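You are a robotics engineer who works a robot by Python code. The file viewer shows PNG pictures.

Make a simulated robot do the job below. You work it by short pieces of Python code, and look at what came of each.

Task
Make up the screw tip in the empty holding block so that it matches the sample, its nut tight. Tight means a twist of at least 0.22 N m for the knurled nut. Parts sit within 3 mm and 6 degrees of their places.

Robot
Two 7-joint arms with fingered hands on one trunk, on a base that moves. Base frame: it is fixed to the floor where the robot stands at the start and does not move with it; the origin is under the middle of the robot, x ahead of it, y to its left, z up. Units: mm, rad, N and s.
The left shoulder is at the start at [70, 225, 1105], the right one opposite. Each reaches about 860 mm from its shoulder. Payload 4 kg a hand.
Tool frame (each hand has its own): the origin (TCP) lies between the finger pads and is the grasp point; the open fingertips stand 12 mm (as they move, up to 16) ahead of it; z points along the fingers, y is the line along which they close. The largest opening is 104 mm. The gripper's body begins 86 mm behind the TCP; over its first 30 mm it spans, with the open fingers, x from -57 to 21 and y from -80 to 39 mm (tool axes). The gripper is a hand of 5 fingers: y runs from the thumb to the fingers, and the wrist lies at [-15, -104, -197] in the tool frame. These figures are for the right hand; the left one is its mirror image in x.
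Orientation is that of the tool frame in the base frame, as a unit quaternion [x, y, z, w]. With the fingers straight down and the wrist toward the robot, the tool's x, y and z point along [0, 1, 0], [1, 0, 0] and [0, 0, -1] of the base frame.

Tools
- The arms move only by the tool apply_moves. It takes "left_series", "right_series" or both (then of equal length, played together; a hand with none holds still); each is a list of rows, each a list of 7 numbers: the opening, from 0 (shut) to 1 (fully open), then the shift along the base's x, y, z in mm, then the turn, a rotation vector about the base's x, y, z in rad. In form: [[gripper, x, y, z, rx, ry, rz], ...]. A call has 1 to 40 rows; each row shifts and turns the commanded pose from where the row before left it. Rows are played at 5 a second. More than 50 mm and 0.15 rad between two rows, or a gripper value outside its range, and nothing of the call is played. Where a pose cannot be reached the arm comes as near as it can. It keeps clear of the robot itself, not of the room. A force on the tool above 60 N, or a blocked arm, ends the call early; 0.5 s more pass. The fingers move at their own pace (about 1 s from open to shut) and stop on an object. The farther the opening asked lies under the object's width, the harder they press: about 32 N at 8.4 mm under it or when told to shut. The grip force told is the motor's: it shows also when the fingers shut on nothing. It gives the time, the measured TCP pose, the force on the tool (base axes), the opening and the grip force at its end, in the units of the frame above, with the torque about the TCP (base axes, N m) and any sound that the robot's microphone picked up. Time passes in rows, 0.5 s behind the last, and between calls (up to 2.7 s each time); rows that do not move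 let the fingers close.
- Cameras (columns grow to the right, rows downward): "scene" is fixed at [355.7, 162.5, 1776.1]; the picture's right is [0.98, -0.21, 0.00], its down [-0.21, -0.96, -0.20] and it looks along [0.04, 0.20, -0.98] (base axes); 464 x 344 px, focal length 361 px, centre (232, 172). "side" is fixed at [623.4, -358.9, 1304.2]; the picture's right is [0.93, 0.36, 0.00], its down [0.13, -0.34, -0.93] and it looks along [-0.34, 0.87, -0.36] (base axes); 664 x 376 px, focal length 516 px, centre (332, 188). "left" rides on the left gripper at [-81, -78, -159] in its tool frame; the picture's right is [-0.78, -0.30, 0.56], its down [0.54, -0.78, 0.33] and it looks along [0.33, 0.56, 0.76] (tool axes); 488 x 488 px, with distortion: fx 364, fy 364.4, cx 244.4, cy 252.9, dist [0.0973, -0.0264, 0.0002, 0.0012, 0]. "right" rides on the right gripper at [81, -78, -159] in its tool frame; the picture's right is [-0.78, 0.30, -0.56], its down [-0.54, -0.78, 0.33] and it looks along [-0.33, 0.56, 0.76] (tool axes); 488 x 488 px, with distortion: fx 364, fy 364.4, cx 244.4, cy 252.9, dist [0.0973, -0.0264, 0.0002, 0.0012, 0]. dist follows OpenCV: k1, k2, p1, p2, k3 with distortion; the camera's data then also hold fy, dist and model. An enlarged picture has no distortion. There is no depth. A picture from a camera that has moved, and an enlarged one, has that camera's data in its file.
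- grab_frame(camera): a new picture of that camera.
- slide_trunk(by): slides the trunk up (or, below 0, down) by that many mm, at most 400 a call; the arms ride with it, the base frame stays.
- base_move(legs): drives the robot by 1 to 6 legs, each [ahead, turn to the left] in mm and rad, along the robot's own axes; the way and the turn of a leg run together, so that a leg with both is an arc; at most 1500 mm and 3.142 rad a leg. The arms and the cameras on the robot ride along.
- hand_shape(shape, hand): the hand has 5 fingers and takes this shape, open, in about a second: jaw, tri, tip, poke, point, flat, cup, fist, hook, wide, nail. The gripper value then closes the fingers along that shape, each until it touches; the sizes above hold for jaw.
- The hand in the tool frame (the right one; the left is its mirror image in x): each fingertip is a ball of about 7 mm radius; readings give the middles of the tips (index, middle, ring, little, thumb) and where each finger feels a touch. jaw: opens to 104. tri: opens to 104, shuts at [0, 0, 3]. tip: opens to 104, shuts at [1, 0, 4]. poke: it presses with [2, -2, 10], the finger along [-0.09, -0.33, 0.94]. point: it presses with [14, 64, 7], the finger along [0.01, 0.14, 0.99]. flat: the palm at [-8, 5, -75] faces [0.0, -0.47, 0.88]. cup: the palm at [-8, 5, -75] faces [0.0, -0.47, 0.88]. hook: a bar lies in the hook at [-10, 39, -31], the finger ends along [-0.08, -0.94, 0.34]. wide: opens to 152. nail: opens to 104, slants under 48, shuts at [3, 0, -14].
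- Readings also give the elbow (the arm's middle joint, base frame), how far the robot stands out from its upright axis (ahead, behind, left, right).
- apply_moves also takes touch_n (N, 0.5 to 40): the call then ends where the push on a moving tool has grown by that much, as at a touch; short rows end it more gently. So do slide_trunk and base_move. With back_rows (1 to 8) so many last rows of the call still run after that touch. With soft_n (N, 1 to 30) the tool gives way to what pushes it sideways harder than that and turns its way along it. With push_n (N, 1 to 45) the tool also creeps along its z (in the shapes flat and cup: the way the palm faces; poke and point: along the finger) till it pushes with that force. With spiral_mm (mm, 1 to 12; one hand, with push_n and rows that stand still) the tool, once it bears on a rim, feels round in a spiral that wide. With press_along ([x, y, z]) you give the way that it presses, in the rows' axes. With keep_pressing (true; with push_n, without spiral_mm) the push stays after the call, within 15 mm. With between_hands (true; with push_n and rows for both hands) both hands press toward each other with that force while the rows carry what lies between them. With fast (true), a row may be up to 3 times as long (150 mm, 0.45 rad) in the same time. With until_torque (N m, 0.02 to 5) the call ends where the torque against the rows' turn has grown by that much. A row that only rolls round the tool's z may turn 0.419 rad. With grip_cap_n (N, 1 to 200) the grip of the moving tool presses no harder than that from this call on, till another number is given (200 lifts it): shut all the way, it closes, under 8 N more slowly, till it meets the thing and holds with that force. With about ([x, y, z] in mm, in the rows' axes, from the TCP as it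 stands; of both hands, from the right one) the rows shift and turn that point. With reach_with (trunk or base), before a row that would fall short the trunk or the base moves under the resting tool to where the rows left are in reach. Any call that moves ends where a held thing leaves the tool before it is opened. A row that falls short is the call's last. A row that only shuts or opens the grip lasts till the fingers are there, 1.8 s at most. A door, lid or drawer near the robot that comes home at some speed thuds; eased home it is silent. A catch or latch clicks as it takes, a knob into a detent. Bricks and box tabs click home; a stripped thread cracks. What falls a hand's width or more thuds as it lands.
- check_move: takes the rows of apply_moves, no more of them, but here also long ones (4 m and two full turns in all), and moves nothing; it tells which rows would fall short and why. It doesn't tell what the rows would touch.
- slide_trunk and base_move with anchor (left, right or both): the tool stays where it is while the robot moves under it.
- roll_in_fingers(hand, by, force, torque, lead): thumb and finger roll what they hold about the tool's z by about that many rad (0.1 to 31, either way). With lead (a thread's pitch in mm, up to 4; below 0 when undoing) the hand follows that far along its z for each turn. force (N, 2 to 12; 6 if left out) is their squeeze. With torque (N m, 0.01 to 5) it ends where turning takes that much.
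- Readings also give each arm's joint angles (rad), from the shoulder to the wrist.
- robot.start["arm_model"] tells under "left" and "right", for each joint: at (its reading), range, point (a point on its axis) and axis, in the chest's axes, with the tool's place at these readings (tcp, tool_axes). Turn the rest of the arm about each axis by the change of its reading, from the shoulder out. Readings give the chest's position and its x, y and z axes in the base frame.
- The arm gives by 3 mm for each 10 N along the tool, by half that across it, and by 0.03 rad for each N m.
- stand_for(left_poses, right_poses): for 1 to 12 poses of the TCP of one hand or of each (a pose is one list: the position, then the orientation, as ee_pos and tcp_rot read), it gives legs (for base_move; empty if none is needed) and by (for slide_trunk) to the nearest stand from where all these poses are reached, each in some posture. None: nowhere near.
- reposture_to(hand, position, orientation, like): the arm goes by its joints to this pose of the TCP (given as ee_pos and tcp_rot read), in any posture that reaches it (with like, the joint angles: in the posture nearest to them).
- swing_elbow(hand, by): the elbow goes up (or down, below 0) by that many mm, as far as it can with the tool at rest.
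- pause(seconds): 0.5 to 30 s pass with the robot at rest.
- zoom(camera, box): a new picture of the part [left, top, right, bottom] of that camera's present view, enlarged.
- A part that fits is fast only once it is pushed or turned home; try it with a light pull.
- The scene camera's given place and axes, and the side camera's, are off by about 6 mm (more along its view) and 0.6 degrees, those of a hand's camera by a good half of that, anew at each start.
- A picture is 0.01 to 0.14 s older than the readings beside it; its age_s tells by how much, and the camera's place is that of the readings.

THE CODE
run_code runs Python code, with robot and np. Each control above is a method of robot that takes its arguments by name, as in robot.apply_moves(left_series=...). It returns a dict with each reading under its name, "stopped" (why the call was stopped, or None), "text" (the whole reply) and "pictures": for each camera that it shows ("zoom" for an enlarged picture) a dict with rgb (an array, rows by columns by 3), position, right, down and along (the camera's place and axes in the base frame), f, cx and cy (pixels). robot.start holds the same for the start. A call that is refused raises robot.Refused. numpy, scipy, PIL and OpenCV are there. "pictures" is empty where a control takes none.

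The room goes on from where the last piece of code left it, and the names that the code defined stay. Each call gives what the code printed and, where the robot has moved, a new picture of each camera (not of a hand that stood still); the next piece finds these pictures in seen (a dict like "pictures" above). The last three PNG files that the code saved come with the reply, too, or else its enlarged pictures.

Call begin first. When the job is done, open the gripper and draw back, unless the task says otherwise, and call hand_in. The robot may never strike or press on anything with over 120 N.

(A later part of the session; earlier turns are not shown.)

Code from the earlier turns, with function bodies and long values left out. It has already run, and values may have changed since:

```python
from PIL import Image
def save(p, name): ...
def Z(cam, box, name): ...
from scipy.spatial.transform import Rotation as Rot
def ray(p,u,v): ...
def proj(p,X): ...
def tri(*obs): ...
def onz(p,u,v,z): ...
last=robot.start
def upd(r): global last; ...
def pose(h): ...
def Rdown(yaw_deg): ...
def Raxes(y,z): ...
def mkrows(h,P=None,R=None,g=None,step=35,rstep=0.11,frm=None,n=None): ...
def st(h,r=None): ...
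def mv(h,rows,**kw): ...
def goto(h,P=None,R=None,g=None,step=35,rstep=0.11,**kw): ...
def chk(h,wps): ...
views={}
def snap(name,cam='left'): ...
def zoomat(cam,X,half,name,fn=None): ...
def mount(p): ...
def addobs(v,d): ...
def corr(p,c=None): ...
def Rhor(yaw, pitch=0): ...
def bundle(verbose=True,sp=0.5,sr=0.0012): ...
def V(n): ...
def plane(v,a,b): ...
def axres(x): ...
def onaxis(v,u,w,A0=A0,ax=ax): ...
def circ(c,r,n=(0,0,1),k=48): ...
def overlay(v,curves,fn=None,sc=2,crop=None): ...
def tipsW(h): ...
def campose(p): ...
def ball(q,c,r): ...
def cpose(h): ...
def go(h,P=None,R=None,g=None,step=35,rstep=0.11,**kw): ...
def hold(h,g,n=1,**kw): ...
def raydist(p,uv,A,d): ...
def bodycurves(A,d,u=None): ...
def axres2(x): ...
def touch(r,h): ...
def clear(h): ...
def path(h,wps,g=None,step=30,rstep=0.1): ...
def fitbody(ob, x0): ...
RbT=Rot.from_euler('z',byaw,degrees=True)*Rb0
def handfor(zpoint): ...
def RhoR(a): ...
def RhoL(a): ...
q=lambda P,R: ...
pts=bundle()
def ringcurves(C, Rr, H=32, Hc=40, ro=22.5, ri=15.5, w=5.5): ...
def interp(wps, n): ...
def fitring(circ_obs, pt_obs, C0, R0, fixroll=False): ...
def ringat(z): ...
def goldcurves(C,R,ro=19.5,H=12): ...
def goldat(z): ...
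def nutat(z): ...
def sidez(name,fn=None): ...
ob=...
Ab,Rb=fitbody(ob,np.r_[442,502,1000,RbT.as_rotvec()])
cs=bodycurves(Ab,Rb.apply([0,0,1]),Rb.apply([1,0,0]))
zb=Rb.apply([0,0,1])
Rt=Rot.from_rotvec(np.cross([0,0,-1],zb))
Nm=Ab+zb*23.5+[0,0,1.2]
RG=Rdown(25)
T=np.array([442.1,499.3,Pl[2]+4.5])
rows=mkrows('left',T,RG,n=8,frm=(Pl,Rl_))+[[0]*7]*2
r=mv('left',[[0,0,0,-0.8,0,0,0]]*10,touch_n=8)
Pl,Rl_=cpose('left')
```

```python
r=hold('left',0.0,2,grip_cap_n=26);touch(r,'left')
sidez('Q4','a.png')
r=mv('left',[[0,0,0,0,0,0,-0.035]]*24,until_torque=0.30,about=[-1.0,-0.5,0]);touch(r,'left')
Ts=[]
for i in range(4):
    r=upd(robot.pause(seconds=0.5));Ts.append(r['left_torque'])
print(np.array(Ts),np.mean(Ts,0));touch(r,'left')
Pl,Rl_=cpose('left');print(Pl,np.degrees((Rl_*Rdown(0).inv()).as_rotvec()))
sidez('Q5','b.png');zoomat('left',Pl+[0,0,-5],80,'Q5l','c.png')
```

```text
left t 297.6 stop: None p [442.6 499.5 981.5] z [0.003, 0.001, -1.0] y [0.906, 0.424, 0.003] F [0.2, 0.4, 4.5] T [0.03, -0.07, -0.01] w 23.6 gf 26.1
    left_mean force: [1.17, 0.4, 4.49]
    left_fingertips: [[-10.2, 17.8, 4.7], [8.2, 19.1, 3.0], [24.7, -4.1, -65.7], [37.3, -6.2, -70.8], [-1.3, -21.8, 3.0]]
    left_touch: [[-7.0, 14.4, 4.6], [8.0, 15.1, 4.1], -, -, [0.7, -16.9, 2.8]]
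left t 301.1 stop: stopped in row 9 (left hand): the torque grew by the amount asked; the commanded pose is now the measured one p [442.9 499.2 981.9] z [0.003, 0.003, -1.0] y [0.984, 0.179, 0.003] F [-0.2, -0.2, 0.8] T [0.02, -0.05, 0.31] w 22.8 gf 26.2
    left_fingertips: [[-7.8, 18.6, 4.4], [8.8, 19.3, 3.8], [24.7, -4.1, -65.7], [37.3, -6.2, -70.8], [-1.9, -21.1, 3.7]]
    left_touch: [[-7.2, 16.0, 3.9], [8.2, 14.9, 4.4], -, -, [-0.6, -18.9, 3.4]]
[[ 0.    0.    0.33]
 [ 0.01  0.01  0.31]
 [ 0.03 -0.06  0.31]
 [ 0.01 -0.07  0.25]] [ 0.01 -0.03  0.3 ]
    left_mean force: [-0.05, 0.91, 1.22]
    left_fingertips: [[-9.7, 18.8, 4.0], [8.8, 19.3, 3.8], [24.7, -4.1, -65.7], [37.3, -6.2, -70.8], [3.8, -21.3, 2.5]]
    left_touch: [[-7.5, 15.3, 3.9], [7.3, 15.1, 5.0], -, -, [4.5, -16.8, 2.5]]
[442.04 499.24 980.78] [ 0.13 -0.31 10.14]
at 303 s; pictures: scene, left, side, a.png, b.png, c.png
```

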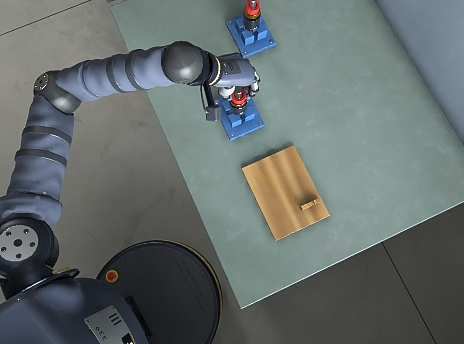

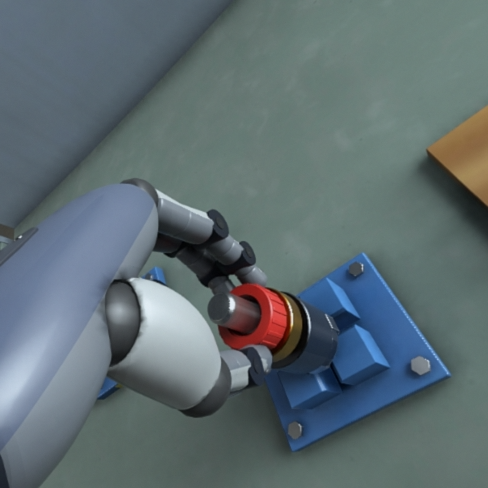

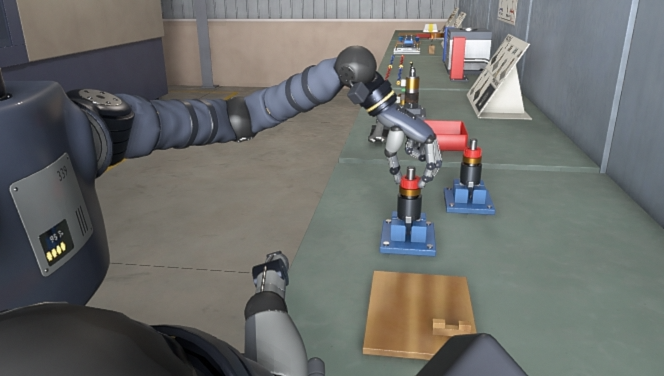

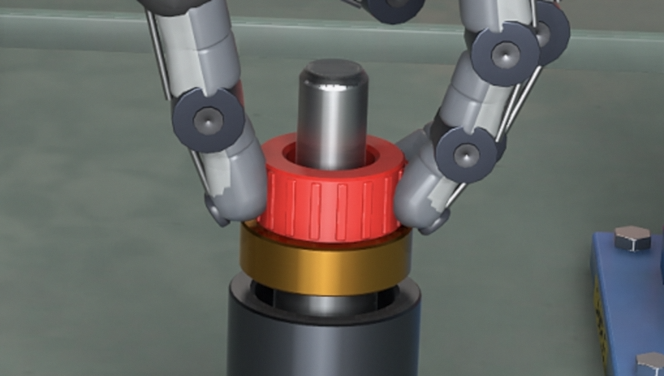

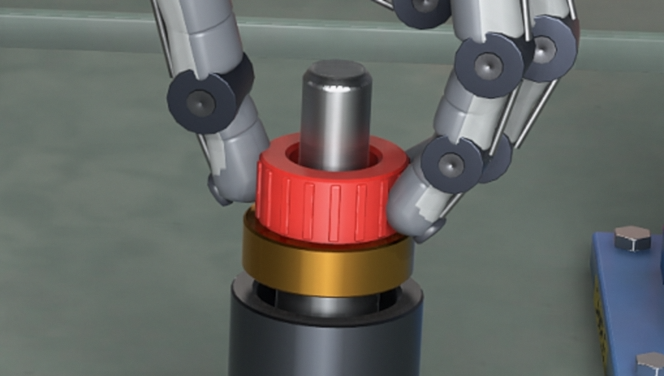

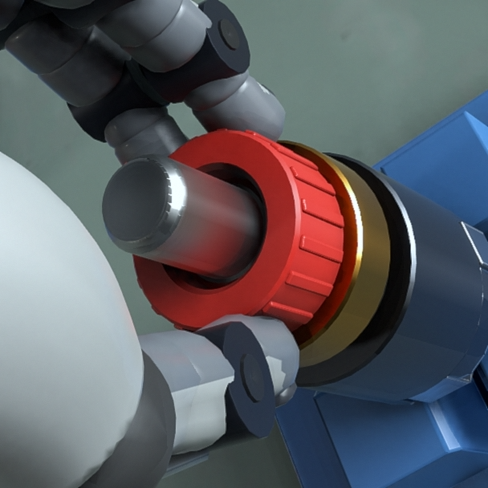

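```python
r=hold('left',0.0,2,grip_cap_n=6);touch(r,'left')
hold('left',0.40);hold('left',0.56)
sidez('Q6','a.png')
r=mv('left',[[0.56,0,0,6,0,0,0]]*9,touch_n=4);touch(r,'left')
zoomat('side',[480,600,945],55,'Q7s','b.png');zoomat('left',[442.5,501.8,950],100,'Q7','c.png');zoomat('scene',[443,502,940],35,'Q7c')
```

```text
left t 304.2 stop: None p [443.2 499.7 981.9] z [0.001, 0.002, -1.0] y [0.985, 0.173, 0.002] F [1.2, 0.8, 1.7] T [0.0, 0.01, 0.04] w 25.4 gf 6.9
    left_mean force: [0.57, 1.22, 1.12]
    left_fingertips: [[-9.4, 19.5, 3.5], [8.8, 19.3, 3.8], [24.7, -4.1, -65.7], [37.3, -6.2, -70.8], [3.4, -23.1, 2.9]]
    left_touch: [[-8.1, 13.4, 4.6], [6.8, 13.6, 4.6], -, -, [2.4, -17.9, 2.2]]
left t 305.7 stop: None p [443.  499.4 981.4] z [0.001, 0.002, -1.0] y [0.986, 0.168, 0.002] F [1.8, 0.2, 0.2] T [0.05, 0.01, 0.02] w 41.0 gf 0.1
left t 306.4 stop: None p [443.  499.5 981.5] z [0.001, 0.002, -1.0] y [0.986, 0.168, 0.002] F [-0.9, -0.1, -0.2] T [0.02, 0.0, 0.0] w 56.4 gf 0.0
left t 309.1 stop: None p [ 442.6  499.2 1034.4] z [0.001, 0.002, -1.0] y [0.986, 0.168, 0.002] F [0.5, -0.4, 1.0] T [-0.01, -0.01, 0.0] w 56.4 gf 0.1
    left_fingertips: [[-8.8, 36.1, 4.3], [8.8, 36.2, 4.2], [24.9, -7.2, -55.8], [35.9, -7.6, -62.6], [0.0, -37.1, 2.7]]
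at 309 s; pictures: scene, left, side, a.png, b.png, c.png
```

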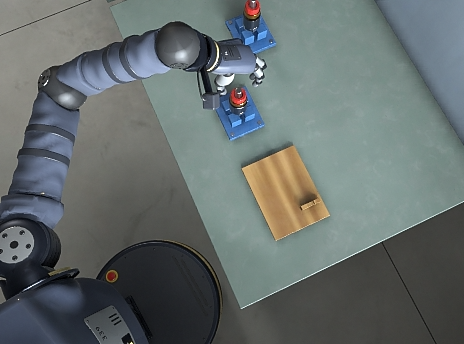

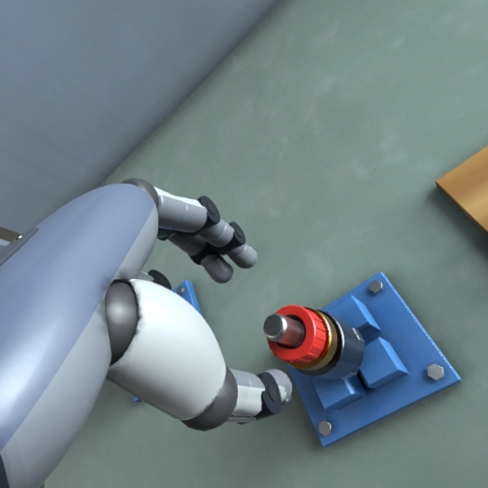

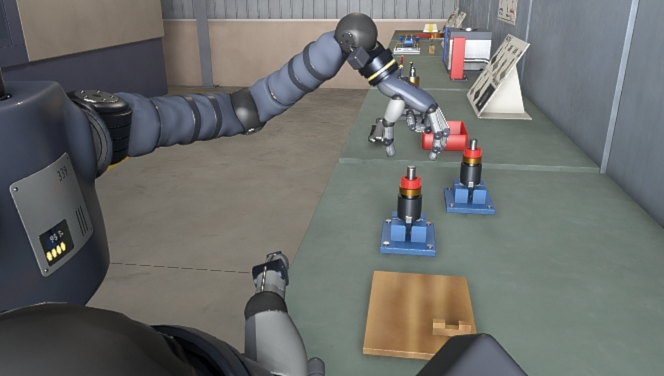

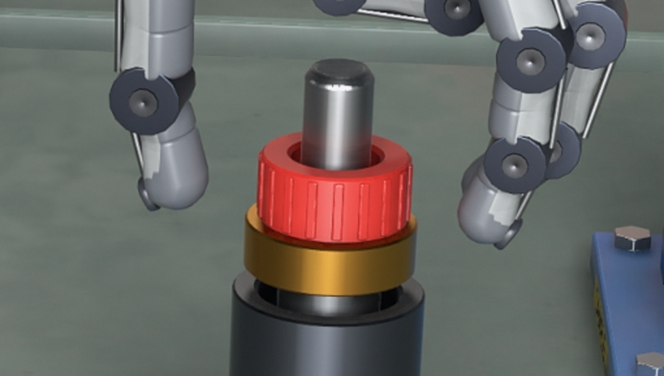

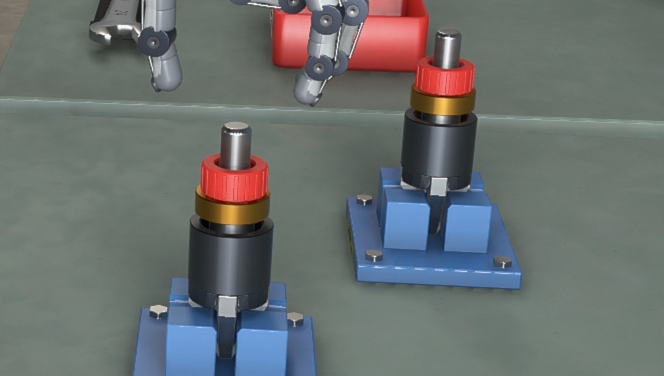

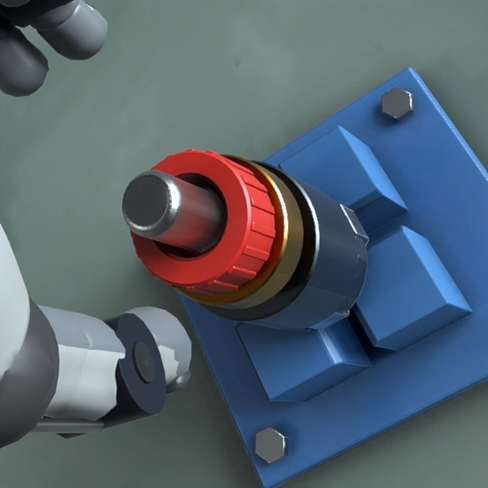

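```python
print(tri((V('Q7'),146,202),(V('Q7s'),236,126)))
ob=[('Q7',(146,202),[0,0,-5]),('Q7s',(236,126),[0,0,-5]),('Q7s',(218,296),[22,4.5,82.3]),('Q7s',(237,296),[22,-4.5,82.3]),('Q7s',(218,316),[22,4.5,92.3]),('Q7s',(236,316),[22,-4.5,92.3]),
('Q7',(340,204),[22,-4.5,82.3]),('Q7',(356,231),[22,4.5,82.3]),('Q7',(353,210),[22,-4.5,92.3]),('Q7',(369,237),[22,4.5,92.3])]
Ab,Rb=fitbody(ob,np.r_[442,502,1000,RbT.as_rotvec()])
print(Ab+Rb.apply([0,0,-5]),Ab+Rb.apply([0,0,82.3]),Ab+Rb.apply([0,0,128]),np.degrees((Rb*RbT.inv()).as_rotvec()))
def stack(top,z): return [circ(top+z*h,rr,z) for h,rr in[(0,6.5),(21,16.5),(36.5,17),(38,19.5),(48.5,19.5),(54,22),(87.5,22)]]
za=zoomat('side',[442.5,501.8,958],36,'F1');zb_=zoomat('side',[524.5,722.4,958],30,'F2')
overlay('F1',stack(Ab+Rb.apply([0,0,-5]),Rb.apply([0,0,1])),'a.png',crop=(200,0,470,376))
overlay('F2',stack(pts['ST'],np.array([0,0,-1.])),'b.png',crop=(200,0,470,376))
save(views['Q7c'],'c.png')
```

```text
(array([ 443.31,  502.91, 1004.33]), array([0.93, 0.93]))
[ 0.5   1.06  1.12  0.54  1.37 -0.21  0.36  0.29  0.83 -1.7   0.31 -1.18  0.87  0.75  0.65  0.29  0.29  0.65  0.01 -0.  ]
[ 443.46  503.75 1003.08] [442.69 502.24 915.79] [442.29 501.44 870.1 ] [-0.99  0.51  0.79]
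at 309 s; pictures: a.png, b.png, c.png
```

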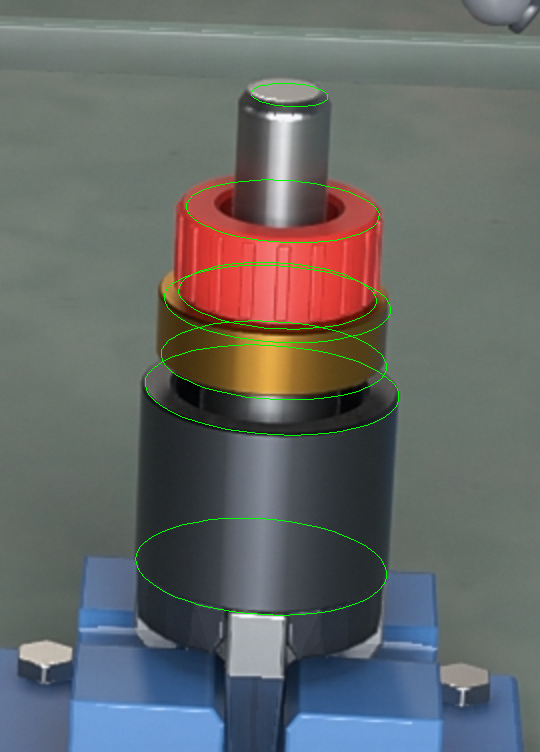

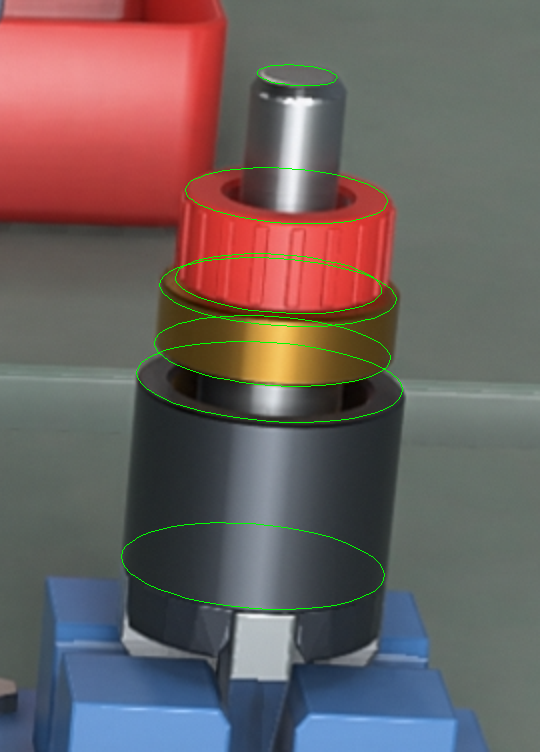

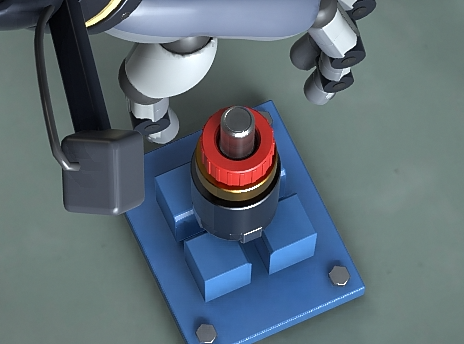

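```python
RG=Rdown(18)
T=np.array([442.6,500.0,981.5])
go('left',T+[0,0,22],RG,step=8,rstep=0.05)
go('left',T+[0,0,6],None,step=4,touch_n=3)
go('left',T,None,step=2,touch_n=3)
hold('left',0.42)
r=hold('left',0.0,3,grip_cap_n=26);touch(r,'left')
Ts=[upd(robot.pause(seconds=0.5))['left_torque'] for i in range(2)];print(Ts)
zoomat('side',[442.5,501.8,950],36,'F3','a.png')
r=mv('left',[[0,0,0,0,0,0,-0.03]]*16,until_torque=0.30,about=[-1.0,-0.4,0]);touch(r,'left')
Ts=[upd(robot.pause(seconds=0.5))['left_torque'] for i in range(2)];print(Ts)
zoomat('side',[442.5,501.8,950],36,'F4','b.png')
r=hold('left',0.0,2,grip_cap_n=6)
hold('left',0.40);hold('left',0.56)
sidez('Q8','c.png')
```

```text
left t 310.2 stop: None p [ 442.5  499.8 1004. ] z [-0.0, -0.007, -1.0] y [0.952, 0.306, -0.002] F [-0.4, -0.4, 1.6] T [-0.01, -0.02, -0.02] w 56.4 gf 0.1
   cam-pose [ 441.5   500.55 1001.97] err [-1.1   0.55 -1.53] [-0.39 -0.06 -0.  ]
left t 311.4 stop: None p [443.8 498.6 988.7] z [0.001, -0.008, -1.0] y [0.952, 0.306, -0.001] F [-0.9, 0.3, 0.0] T [0.02, 0.01, -0.03] w 56.4 gf 0.1
   cam-pose [444.38 499.03 988.12] err [ 1.78 -0.97  0.62] None
left t 312.5 stop: None p [443.8 500.  982.6] z [0.001, -0.008, -1.0] y [0.952, 0.306, -0.001] F [0.4, 0.9, -0.4] T [0.01, -0.03, 0.02] w 56.4 gf 0.1
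   cam-pose [443.45 501.03 979.99] err [ 0.85  1.03 -1.51] None
left t 313.5 stop: None p [443.7 500.2 982.4] z [0.001, -0.008, -1.0] y [0.952, 0.306, -0.001] F [0.6, -0.4, -0.8] T [0.0, 0.0, 0.02] w 41.4 gf 0.0
left t 315.4 stop: None p [443.9 500.1 982.3] z [-0.002, -0.006, -1.0] y [0.951, 0.309, -0.004] F [0.4, -0.1, -0.7] T [0.01, 0.03, -0.01] w 25.5 gf 18.4
    left_mean force: [0.15, -0.07, 0.09]
    left_fingertips: [[-9.3, 19.2, 3.6], [8.5, 19.3, 4.7], [24.5, -7.7, -63.0], [36.2, -7.4, -69.0], [-1.1, -22.0, 2.4]]
    left_touch: [[-6.7, 14.5, 4.6], [7.4, 14.6, 3.4], -, -, [0.0, -16.4, 3.1]]
[[0.0, 0.02, -0.03], [-0.04, 0.0, 0.01]]
left t 320.9 stop: stopped in row 12 (left hand): the torque grew by the amount asked; the commanded pose is now the measured one p [443.8 500.2 982.4] z [0.006, -0.006, -1.0] y [1.0, -0.011, 0.006] F [-0.5, -0.5, 0.2] T [0.01, -0.03, 0.25] w 22.3 gf 26.0
    left_fingertips: [[-8.2, 19.9, 3.2], [10.1, 17.6, 4.0], [25.0, -4.8, -65.7], [36.8, -5.9, -70.5], [-0.4, -22.8, 3.0]]
    left_touch: [[-7.3, 15.7, 3.9], [8.0, 12.8, 3.5], -, -, [-0.5, -16.7, 3.4]]
[[0.04, -0.01, 0.35], [0.03, -0.03, 0.28]]
left t 322.7 stop: None p [443.9 500.1 982.8] z [0.004, -0.004, -1.0] y [1.0, -0.014, 0.004] F [0.7, 1.7, 1.5] T [0.03, -0.02, 0.18] w 24.6 gf 7.8
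left t 324.2 stop: None p [444.3 499.5 981.8] z [0.003, -0.006, -1.0] y [1.0, -0.02, 0.003] F [0.6, 0.0, -0.3] T [0.02, -0.05, -0.03] w 41.3 gf 0.0
left t 324.9 stop: None p [444.3 499.6 981.8] z [0.003, -0.006, -1.0] y [1.0, -0.02, 0.003] F [-0.5, 0.3, -1.5] T [-0.01, 0.0, 0.03] w 56.5 gf 0.1
at 325 s; pictures: scene, left, side, a.png, b.png, c.png
```

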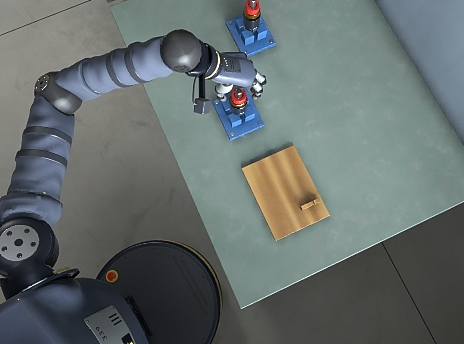

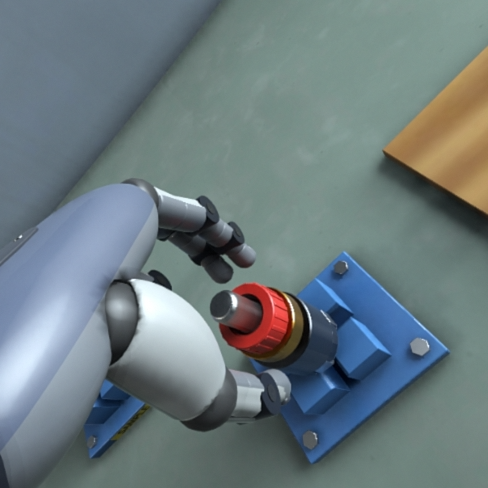

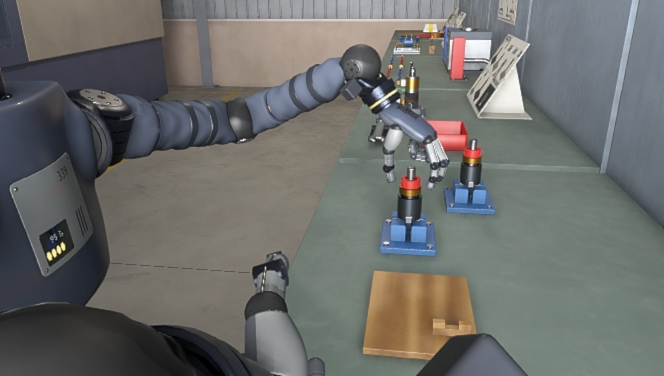

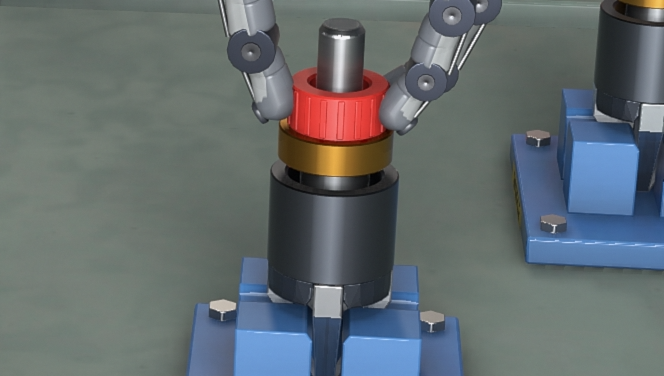

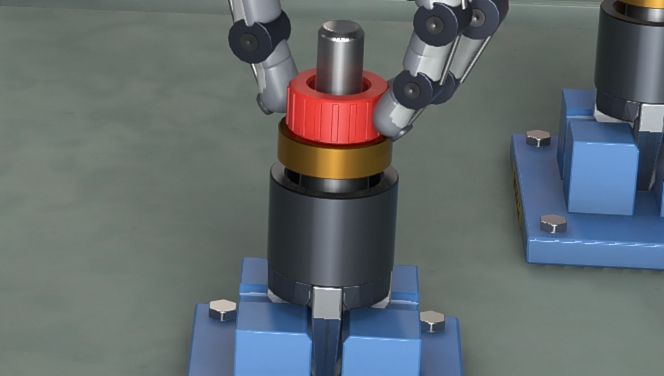

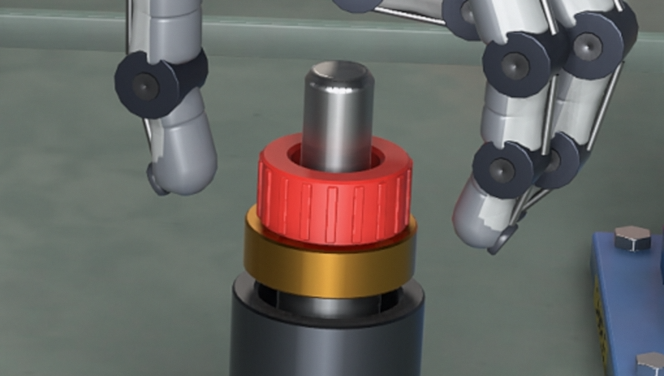

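```python
r=mv('left',[[0.56,0,0,6,0,0,0]]*9,touch_n=4)
zoomat('side',[442.5,501.8,958],36,'F5');zoomat('left',[442.5,501.8,950],100,'F5l')
A_=Image.fromarray(views['F1']['rgb']).crop((250,20,420,376)).resize((510,1068),Image.BICUBIC);B_=Image.fromarray(views['F5']['rgb']).crop((250,20,420,376)).resize((510,1068),Image.BICUBIC)
im=Image.new('RGB',(1020,1068));im.paste(A_,(0,0));im.paste(B_,(510,0));im.save('a.png')
save(views['F5l'],'b.png')
from scipy.ndimage import gaussian_filter1d
from scipy.signal import find_peaks
for n in('F1','F5'):
    I=views[n]['rgb'].astype(float)
    row=I[128:140].mean(0);red=np.where((row[:,0]>1.6*row[:,1])&(row[:,0]>110))[0];red=red[(red>260)&(red<420)]
    c=(red.min()+red.max())/2;rad=(red.max()-red.min())/2
    g=row[:,1];pk,_=find_peaks(gaussian_filter1d(g,4)-gaussian_filter1d(g,0.8),height=1.5);pk=pk[(pk>c-rad*.8)&(pk<c+rad*.8)]
    fin=I[314:330].mean((0,2));fx=np.where(fin[300:360]>130)[0]+300
    print(n,c,rad,np.degrees(np.arcsin((pk-c)/rad)),'fin',fx.min(),fx.max())
```

```text
left t 327.6 stop: None p [ 443.8  499.3 1035.6] z [0.003, -0.009, -1.0] y [1.0, -0.02, 0.003] F [-0.5, -0.8, 1.1] T [-0.03, 0.01, 0.02] w 56.6 gf 0.1
F1 338.0 51.0 [-48.17 -40.32 -30.65 -20.67 -13.61   0.     6.76  19.47  26.81  37.43] fin 315 340
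F5 338.0 51.0 [-36.03 -25.55 -17.1   -4.5    2.25  14.77  23.09  33.3   43.34  51.66] fin 315 340
at 328 s; pictures: scene, left, side, a.png, b.png
```

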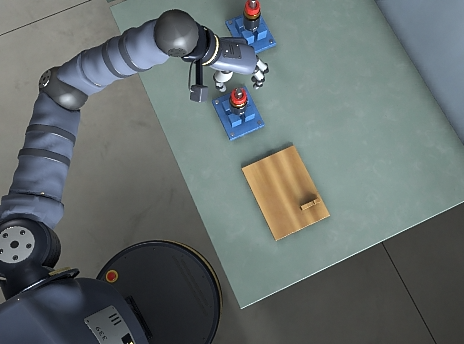

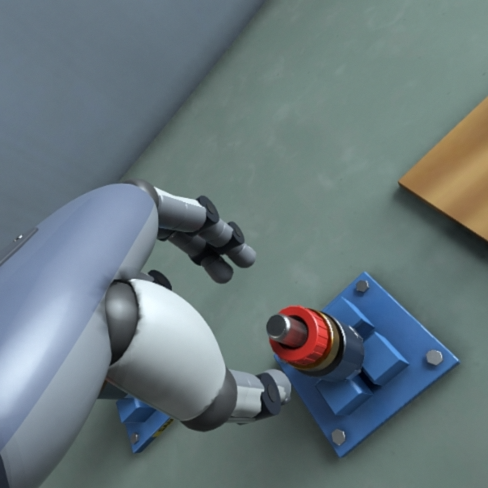

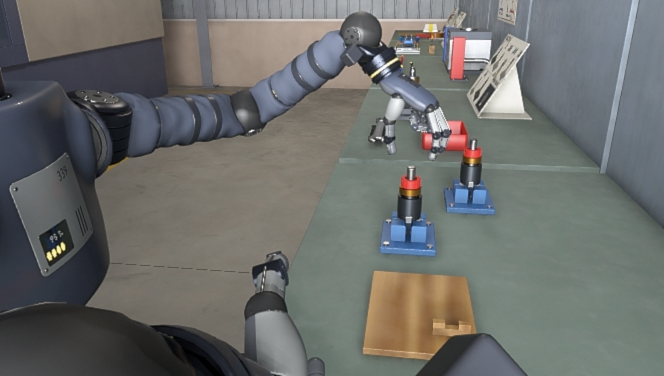

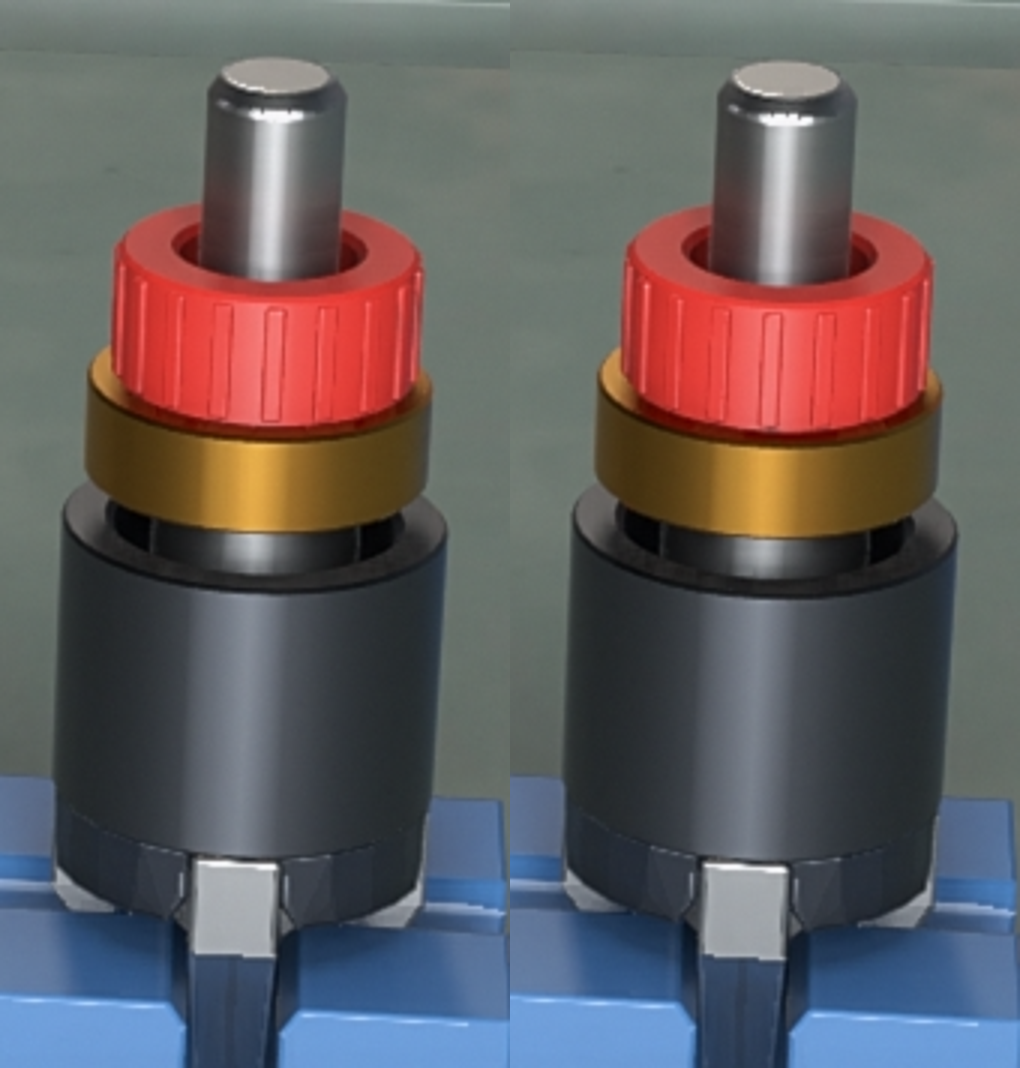

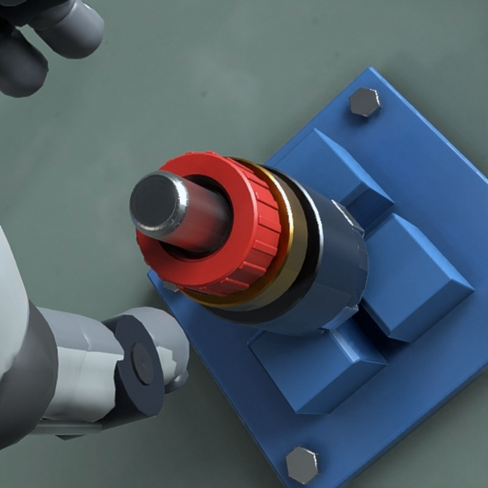

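```python
from scipy.ndimage import map_coordinates
def ribs(p):
    I=p['rgb'].astype(float)
    row=I[120:124].mean(0)
    # stem middle just above the nut, from its edges against the red top face
    s_=I[103:108].mean(0);notred=(s_[:,0]-s_[:,1])<35;xs=np.arange(len(s_));m=notred&(xs>316)&(xs<362);c=(xs[m].min()+xs[m].max())/2
    g=I[132:146].mean(0)[:,1];h=gaussian_filter1d(g,4)-gaussian_filter1d(g,0.8)
    a=np.linspace(-30,30,241);x=c-1+51*np.sin(np.radians(a));v=map_coordinates(h,[x],order=1)*np.hanning(241)
    ph=np.degrees(np.angle((v*np.exp(1j*np.radians(a)*18)).sum()))/18
    fin=I[314:330].mean((0,2));fx=np.where(fin[300:360]>130)[0]+300
    return round(c,1),round(ph,1),(fx.min()+fx.max())/2
print(ribs(views['F1']),ribs(views['F5']))
RG=Rdown(22)
T=np.array([442.6,499.8,981.3])
go('left',T+[0,0,22],RG,step=8,rstep=0.05)
go('left',T+[0,0,6],None,step=4,touch_n=3)
go('left',T,None,step=2,touch_n=3)
hold('left',0.42)
r=hold('left',0.0,4,grip_cap_n=26);touch(r,'left')
log=[];ims=[]
for i in range(14):
    if i: r=upd(robot.apply_moves(left_series=[[0,0,0,0,0,0,-0.03]],about=[-1.0,-0.4,0]))
    t=[r['left_torque'][2]]
    r=upd(robot.pause(seconds=0.5));t.append(r['left_torque'][2])
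    p=zoomat('side',[442.5,501.8,958],36,'W%d'%i);ims.append(p)
    log.append(np.mean(t));print(i,round(np.degrees((pose('left')[1]*Rdown(0).inv()).as_rotvec()[2]),1),t,ribs(p),last['left_fingertips'][4])
    if np.mean(t)>=0.29: break
r=hold('left',0.0,2,grip_cap_n=6)
hold('left',0.40);hold('left',0.56)
p=zoomat('side',[442.5,501.8,958],36,'F6');print(ribs(p))
im=Image.new('RGB',(150*len(ims+[p]),140))
for i,q_ in enumerate(ims+[p]): im.paste(Image.fromarray(q_['rgb']).crop((263,60,413,200)),(150*i,0))
im.save('a.png')
```

```text
(np.float64(339.5), np.float64(5.1), np.float64(327.5)) (np.float64(339.5), np.float64(-5.0), np.float64(327.5))
left t 329.6 stop: None p [ 444.3  499.8 1004. ] z [0.0, 0.0, -1.0] y [0.927, 0.375, 0.0] F [0.1, -0.8, -0.8] T [-0.01, 0.01, 0.0] w 56.6 gf 0.2
   cam-pose [ 444.71  500.17 1003.26] err [ 2.11  0.37 -0.04] [ 0.04 -0.26  0.04]
left t 331.0 stop: None p [441.  498.5 988.8] z [0.0, 0.0, -1.0] y [0.927, 0.375, 0.0] F [0.3, 0.1, -0.5] T [0.03, -0.03, 0.0] w 56.6 gf 0.1
   cam-pose [440.29 499.63 989.04] err [-2.31 -0.17  1.74] None
left t 332.4 stop: None p [444.6 497.5 981. ] z [0.0, 0.0, -1.0] y [0.927, 0.375, 0.0] F [0.6, -0.7, -0.7] T [0.01, 0.0, 0.0] w 56.6 gf 0.1
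   cam-pose [443.23 497.78 979.3 ] err [ 0.63 -2.02 -2.  ] None
left t 333.6 stop: None p [444.6 497.6 981.2] z [0.0, 0.0, -1.0] y [0.927, 0.375, 0.0] F [0.2, -0.3, 0.0] T [0.0, 0.04, 0.0] w 43.6 gf 0.1
left t 335.5 stop: None p [444.6 497.6 980.9] z [0.0, 0.0, -1.0] y [0.927, 0.375, 0.0] F [-0.3, 0.1, 0.7] T [0.03, -0.01, 0.01] w 26.5 gf 17.5
    left_mean force: [0.12, 0.03, 0.21]
    left_fingertips: [[-8.2, 17.9, 3.9], [10.3, 20.1, 4.0], [24.9, -6.5, -62.0], [36.4, -7.0, -66.8], [-0.9, -21.2, 3.4]]
    left_touch: [[-5.5, 13.3, 3.9], [6.1, 16.8, 8.0], -, -, [-0.2, -17.1, 2.5]]
0 22.2 [0.01, 0.0] (np.float64(339.5), np.float64(-4.1), np.float64(327.5)) [-0.9, -21.2, 3.4]
1 20.6 [0.05, 0.07] (np.float64(340.0), np.float64(-4.1), np.float64(327.5)) [-0.7, -21.6, 3.4]
2 18.8 [0.15, 0.1] (np.float64(339.5), np.float64(-4.4), np.float64(326.5)) [-0.8, -21.3, 3.7]
3 17.4 [0.2, 0.18] (np.float64(340.0), np.float64(-5.2), np.float64(326.5)) [-2.3, -21.9, 2.4]
4 15.9 [0.23, 0.27] (np.float64(340.0), np.float64(-4.5), np.float64(326.5)) [-2.3, -21.9, 2.4]
5 14.5 [0.33, 0.34] (np.float64(340.5), np.float64(-5.0), np.float64(326.5)) [-2.3, -21.9, 2.4]
left t 343.0 stop: None p [445.2 496.7 981.7] z [-0.0, 0.003, -1.0] y [0.971, 0.239, 0.0] F [1.0, -1.2, -1.9] T [0.03, -0.01, 0.08] w 25.9 gf 7.0
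left t 345.2 stop: None p [444.3 498.7 980.5] z [-0.003, -0.0, -1.0] y [0.972, 0.234, -0.003] F [0.6, -0.4, -0.5] T [-0.01, -0.02, 0.02] w 41.9 gf 0.1
left t 346.0 stop: None p [444.6 498.6 980.7] z [-0.003, -0.0, -1.0] y [0.972, 0.233, -0.003] F [-1.0, 0.5, -0.5] T [0.03, -0.01, 0.02] w 56.9 gf 0.0
(np.float64(339.5), np.float64(-7.0), np.float64(327.0))
at 346 s; pictures: scene, left, side, a.png
```

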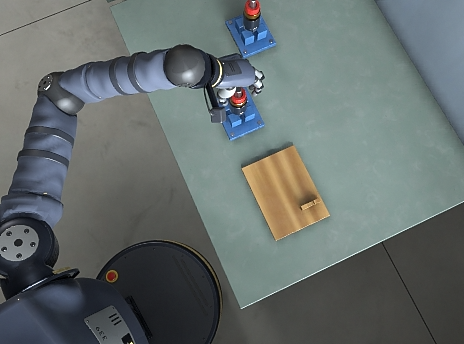

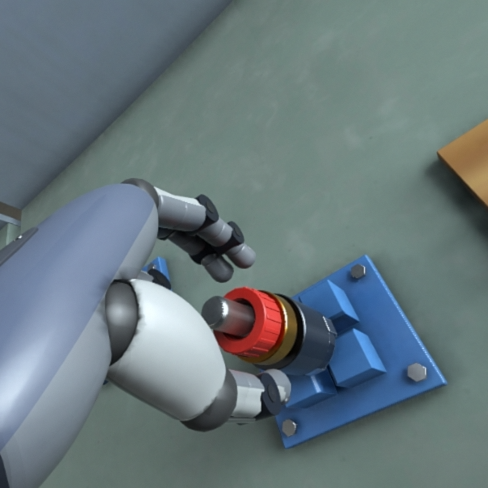

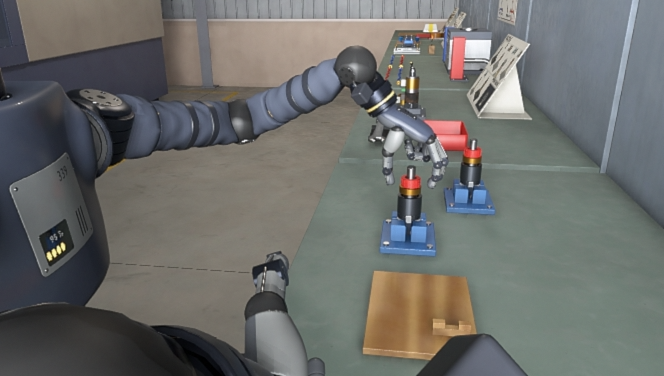

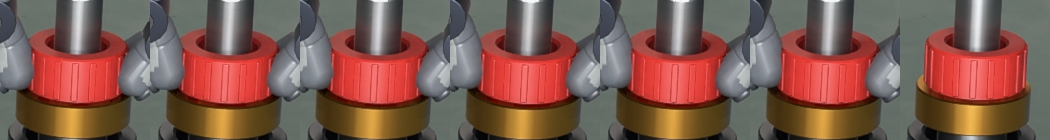

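```python
r=mv('left',[[0.56,0,0,6,0,0,0]]*9,touch_n=4)
zoomat('left',[442.5,501.8,950],100,'Z1');zoomat('side',[480,600,945],55,'Z1s')
tp=np.array([442.5,501.8,1004.5]);cs=stack(tp,np.array([0,0,-1.]))
overlay('Z1',cs,'a.png')
mv('left',[[1.0,0,0,25,0,0,0]]*2)
go('left',[330,520,1130],Rdown(10),g=1.0)
hold('right',1.0)
upd(robot.pause(seconds=3))
zoomat('side',[480,600,945],55,'Z2s');overlay('Z2s',cs+stack(pts['ST'],np.array([0,0,-1.])),'b.png')
zoomat('scene',[443,502,940],35,'Z2c');overlay('Z2c',cs,'c.png')
```

```text
left t 348.6 stop: None p [ 442.6  498.7 1034.9] z [-0.003, -0.0, -1.0] y [0.972, 0.234, -0.003] F [0.3, -0.4, 0.0] T [-0.02, 0.01, -0.01] w 57.0 gf 0.0
left t 349.4 stop: None p [ 443.9  497.7 1086.4] z [-0.003, -0.0, -1.0] y [0.972, 0.233, -0.003] F [0.3, 0.6, 0.7] T [-0.01, 0.0, -0.03] w 97.2 gf 0.1
left t 351.2 stop: None p [ 330.2  519.9 1130.1] z [0.007, -0.001, -1.0] y [0.984, 0.178, 0.007] F [-0.2, -0.3, 0.4] T [-0.03, -0.03, 0.01] w 96.5 gf 0.1
   cam-pose [ 330.75  520.42 1129.32] err [ 0.75  0.42 -0.68] [-0.11 -0.26  0.14]
right t 352.7 stop: None p [ 500.4 -117.7 1101.5] z [-0.342, 0.94, -0.007] y [0.167, 0.054, -0.985] F [0.4, 0.6, -0.5] T [0.03, 0.0, 0.01] w 103.8 gf 0.0
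at 358 s; pictures: scene, right, left, side, a.png, b.png, c.png
```

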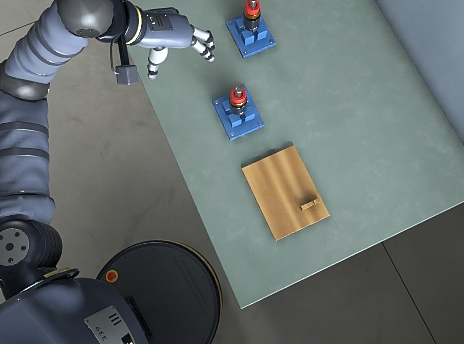

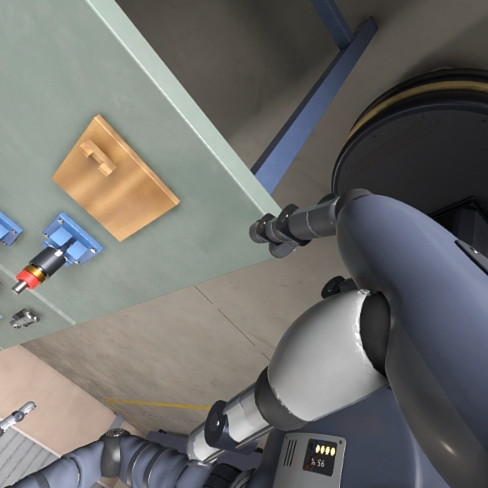

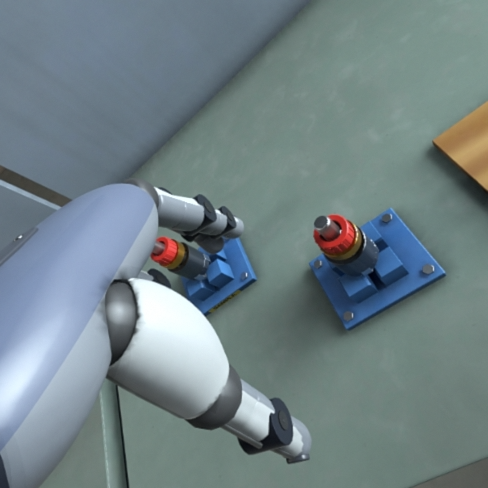

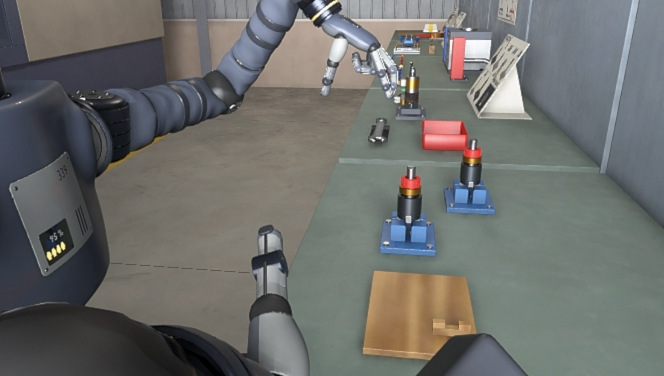

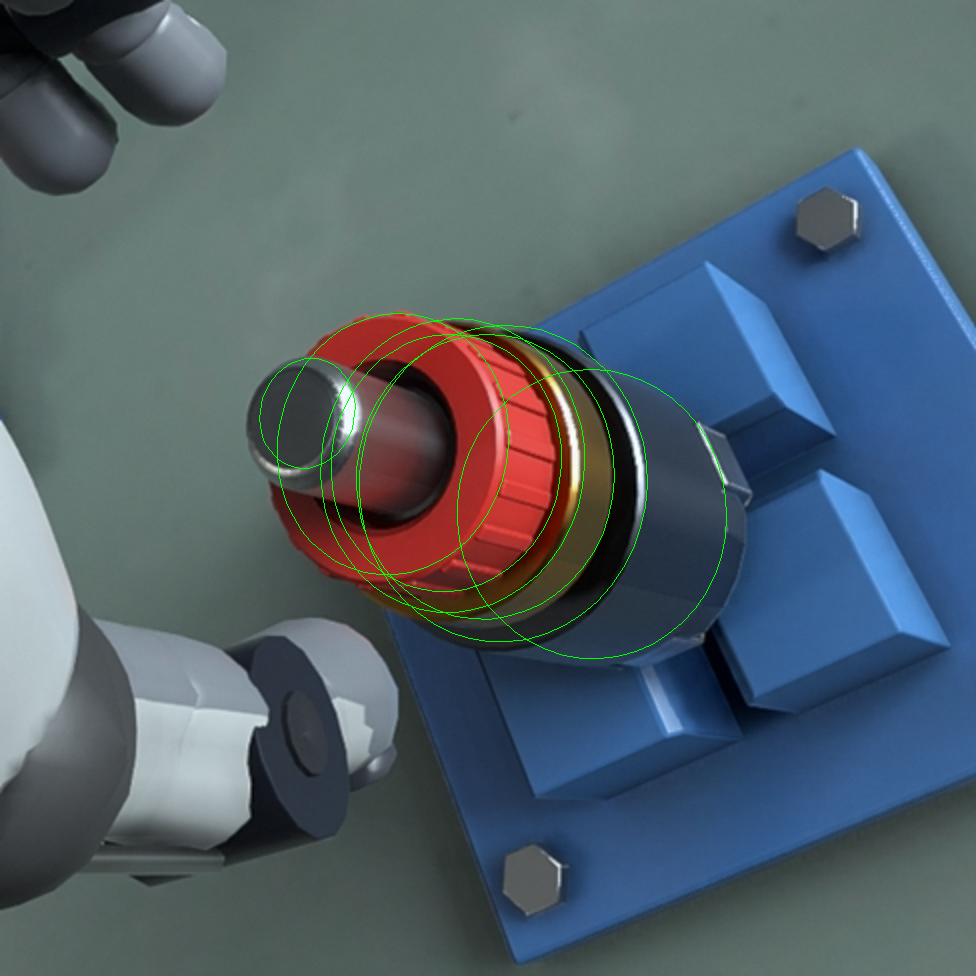

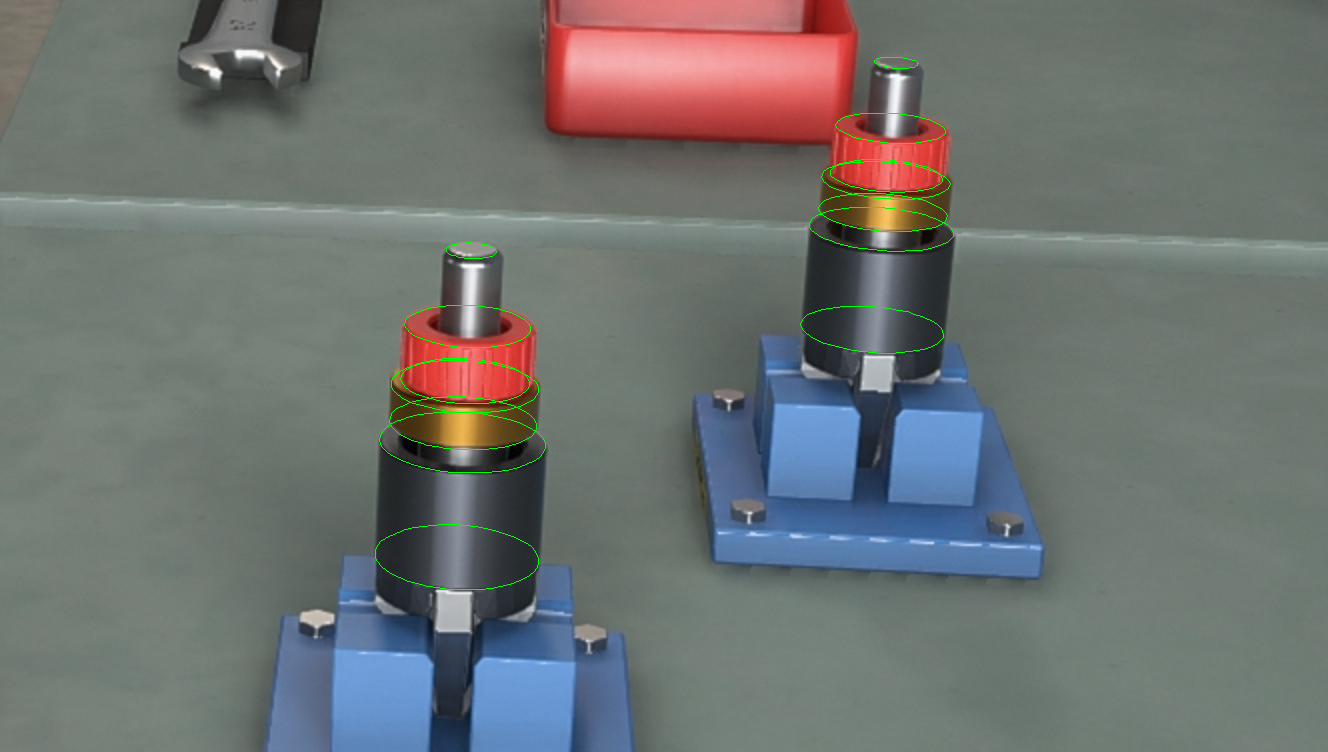

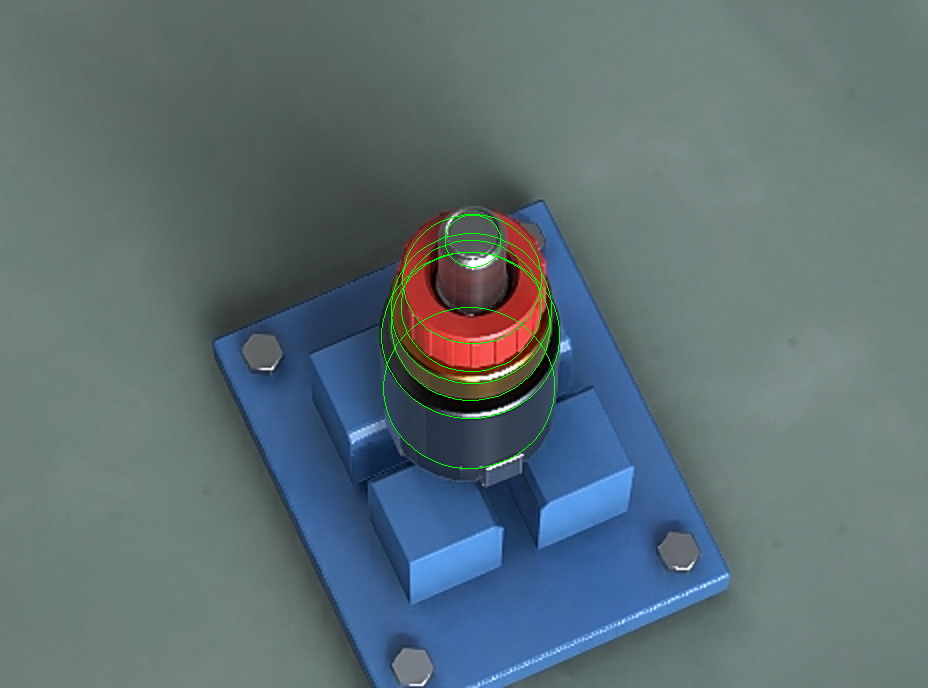

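Request:
hand_in()

```text
Handed in.
```

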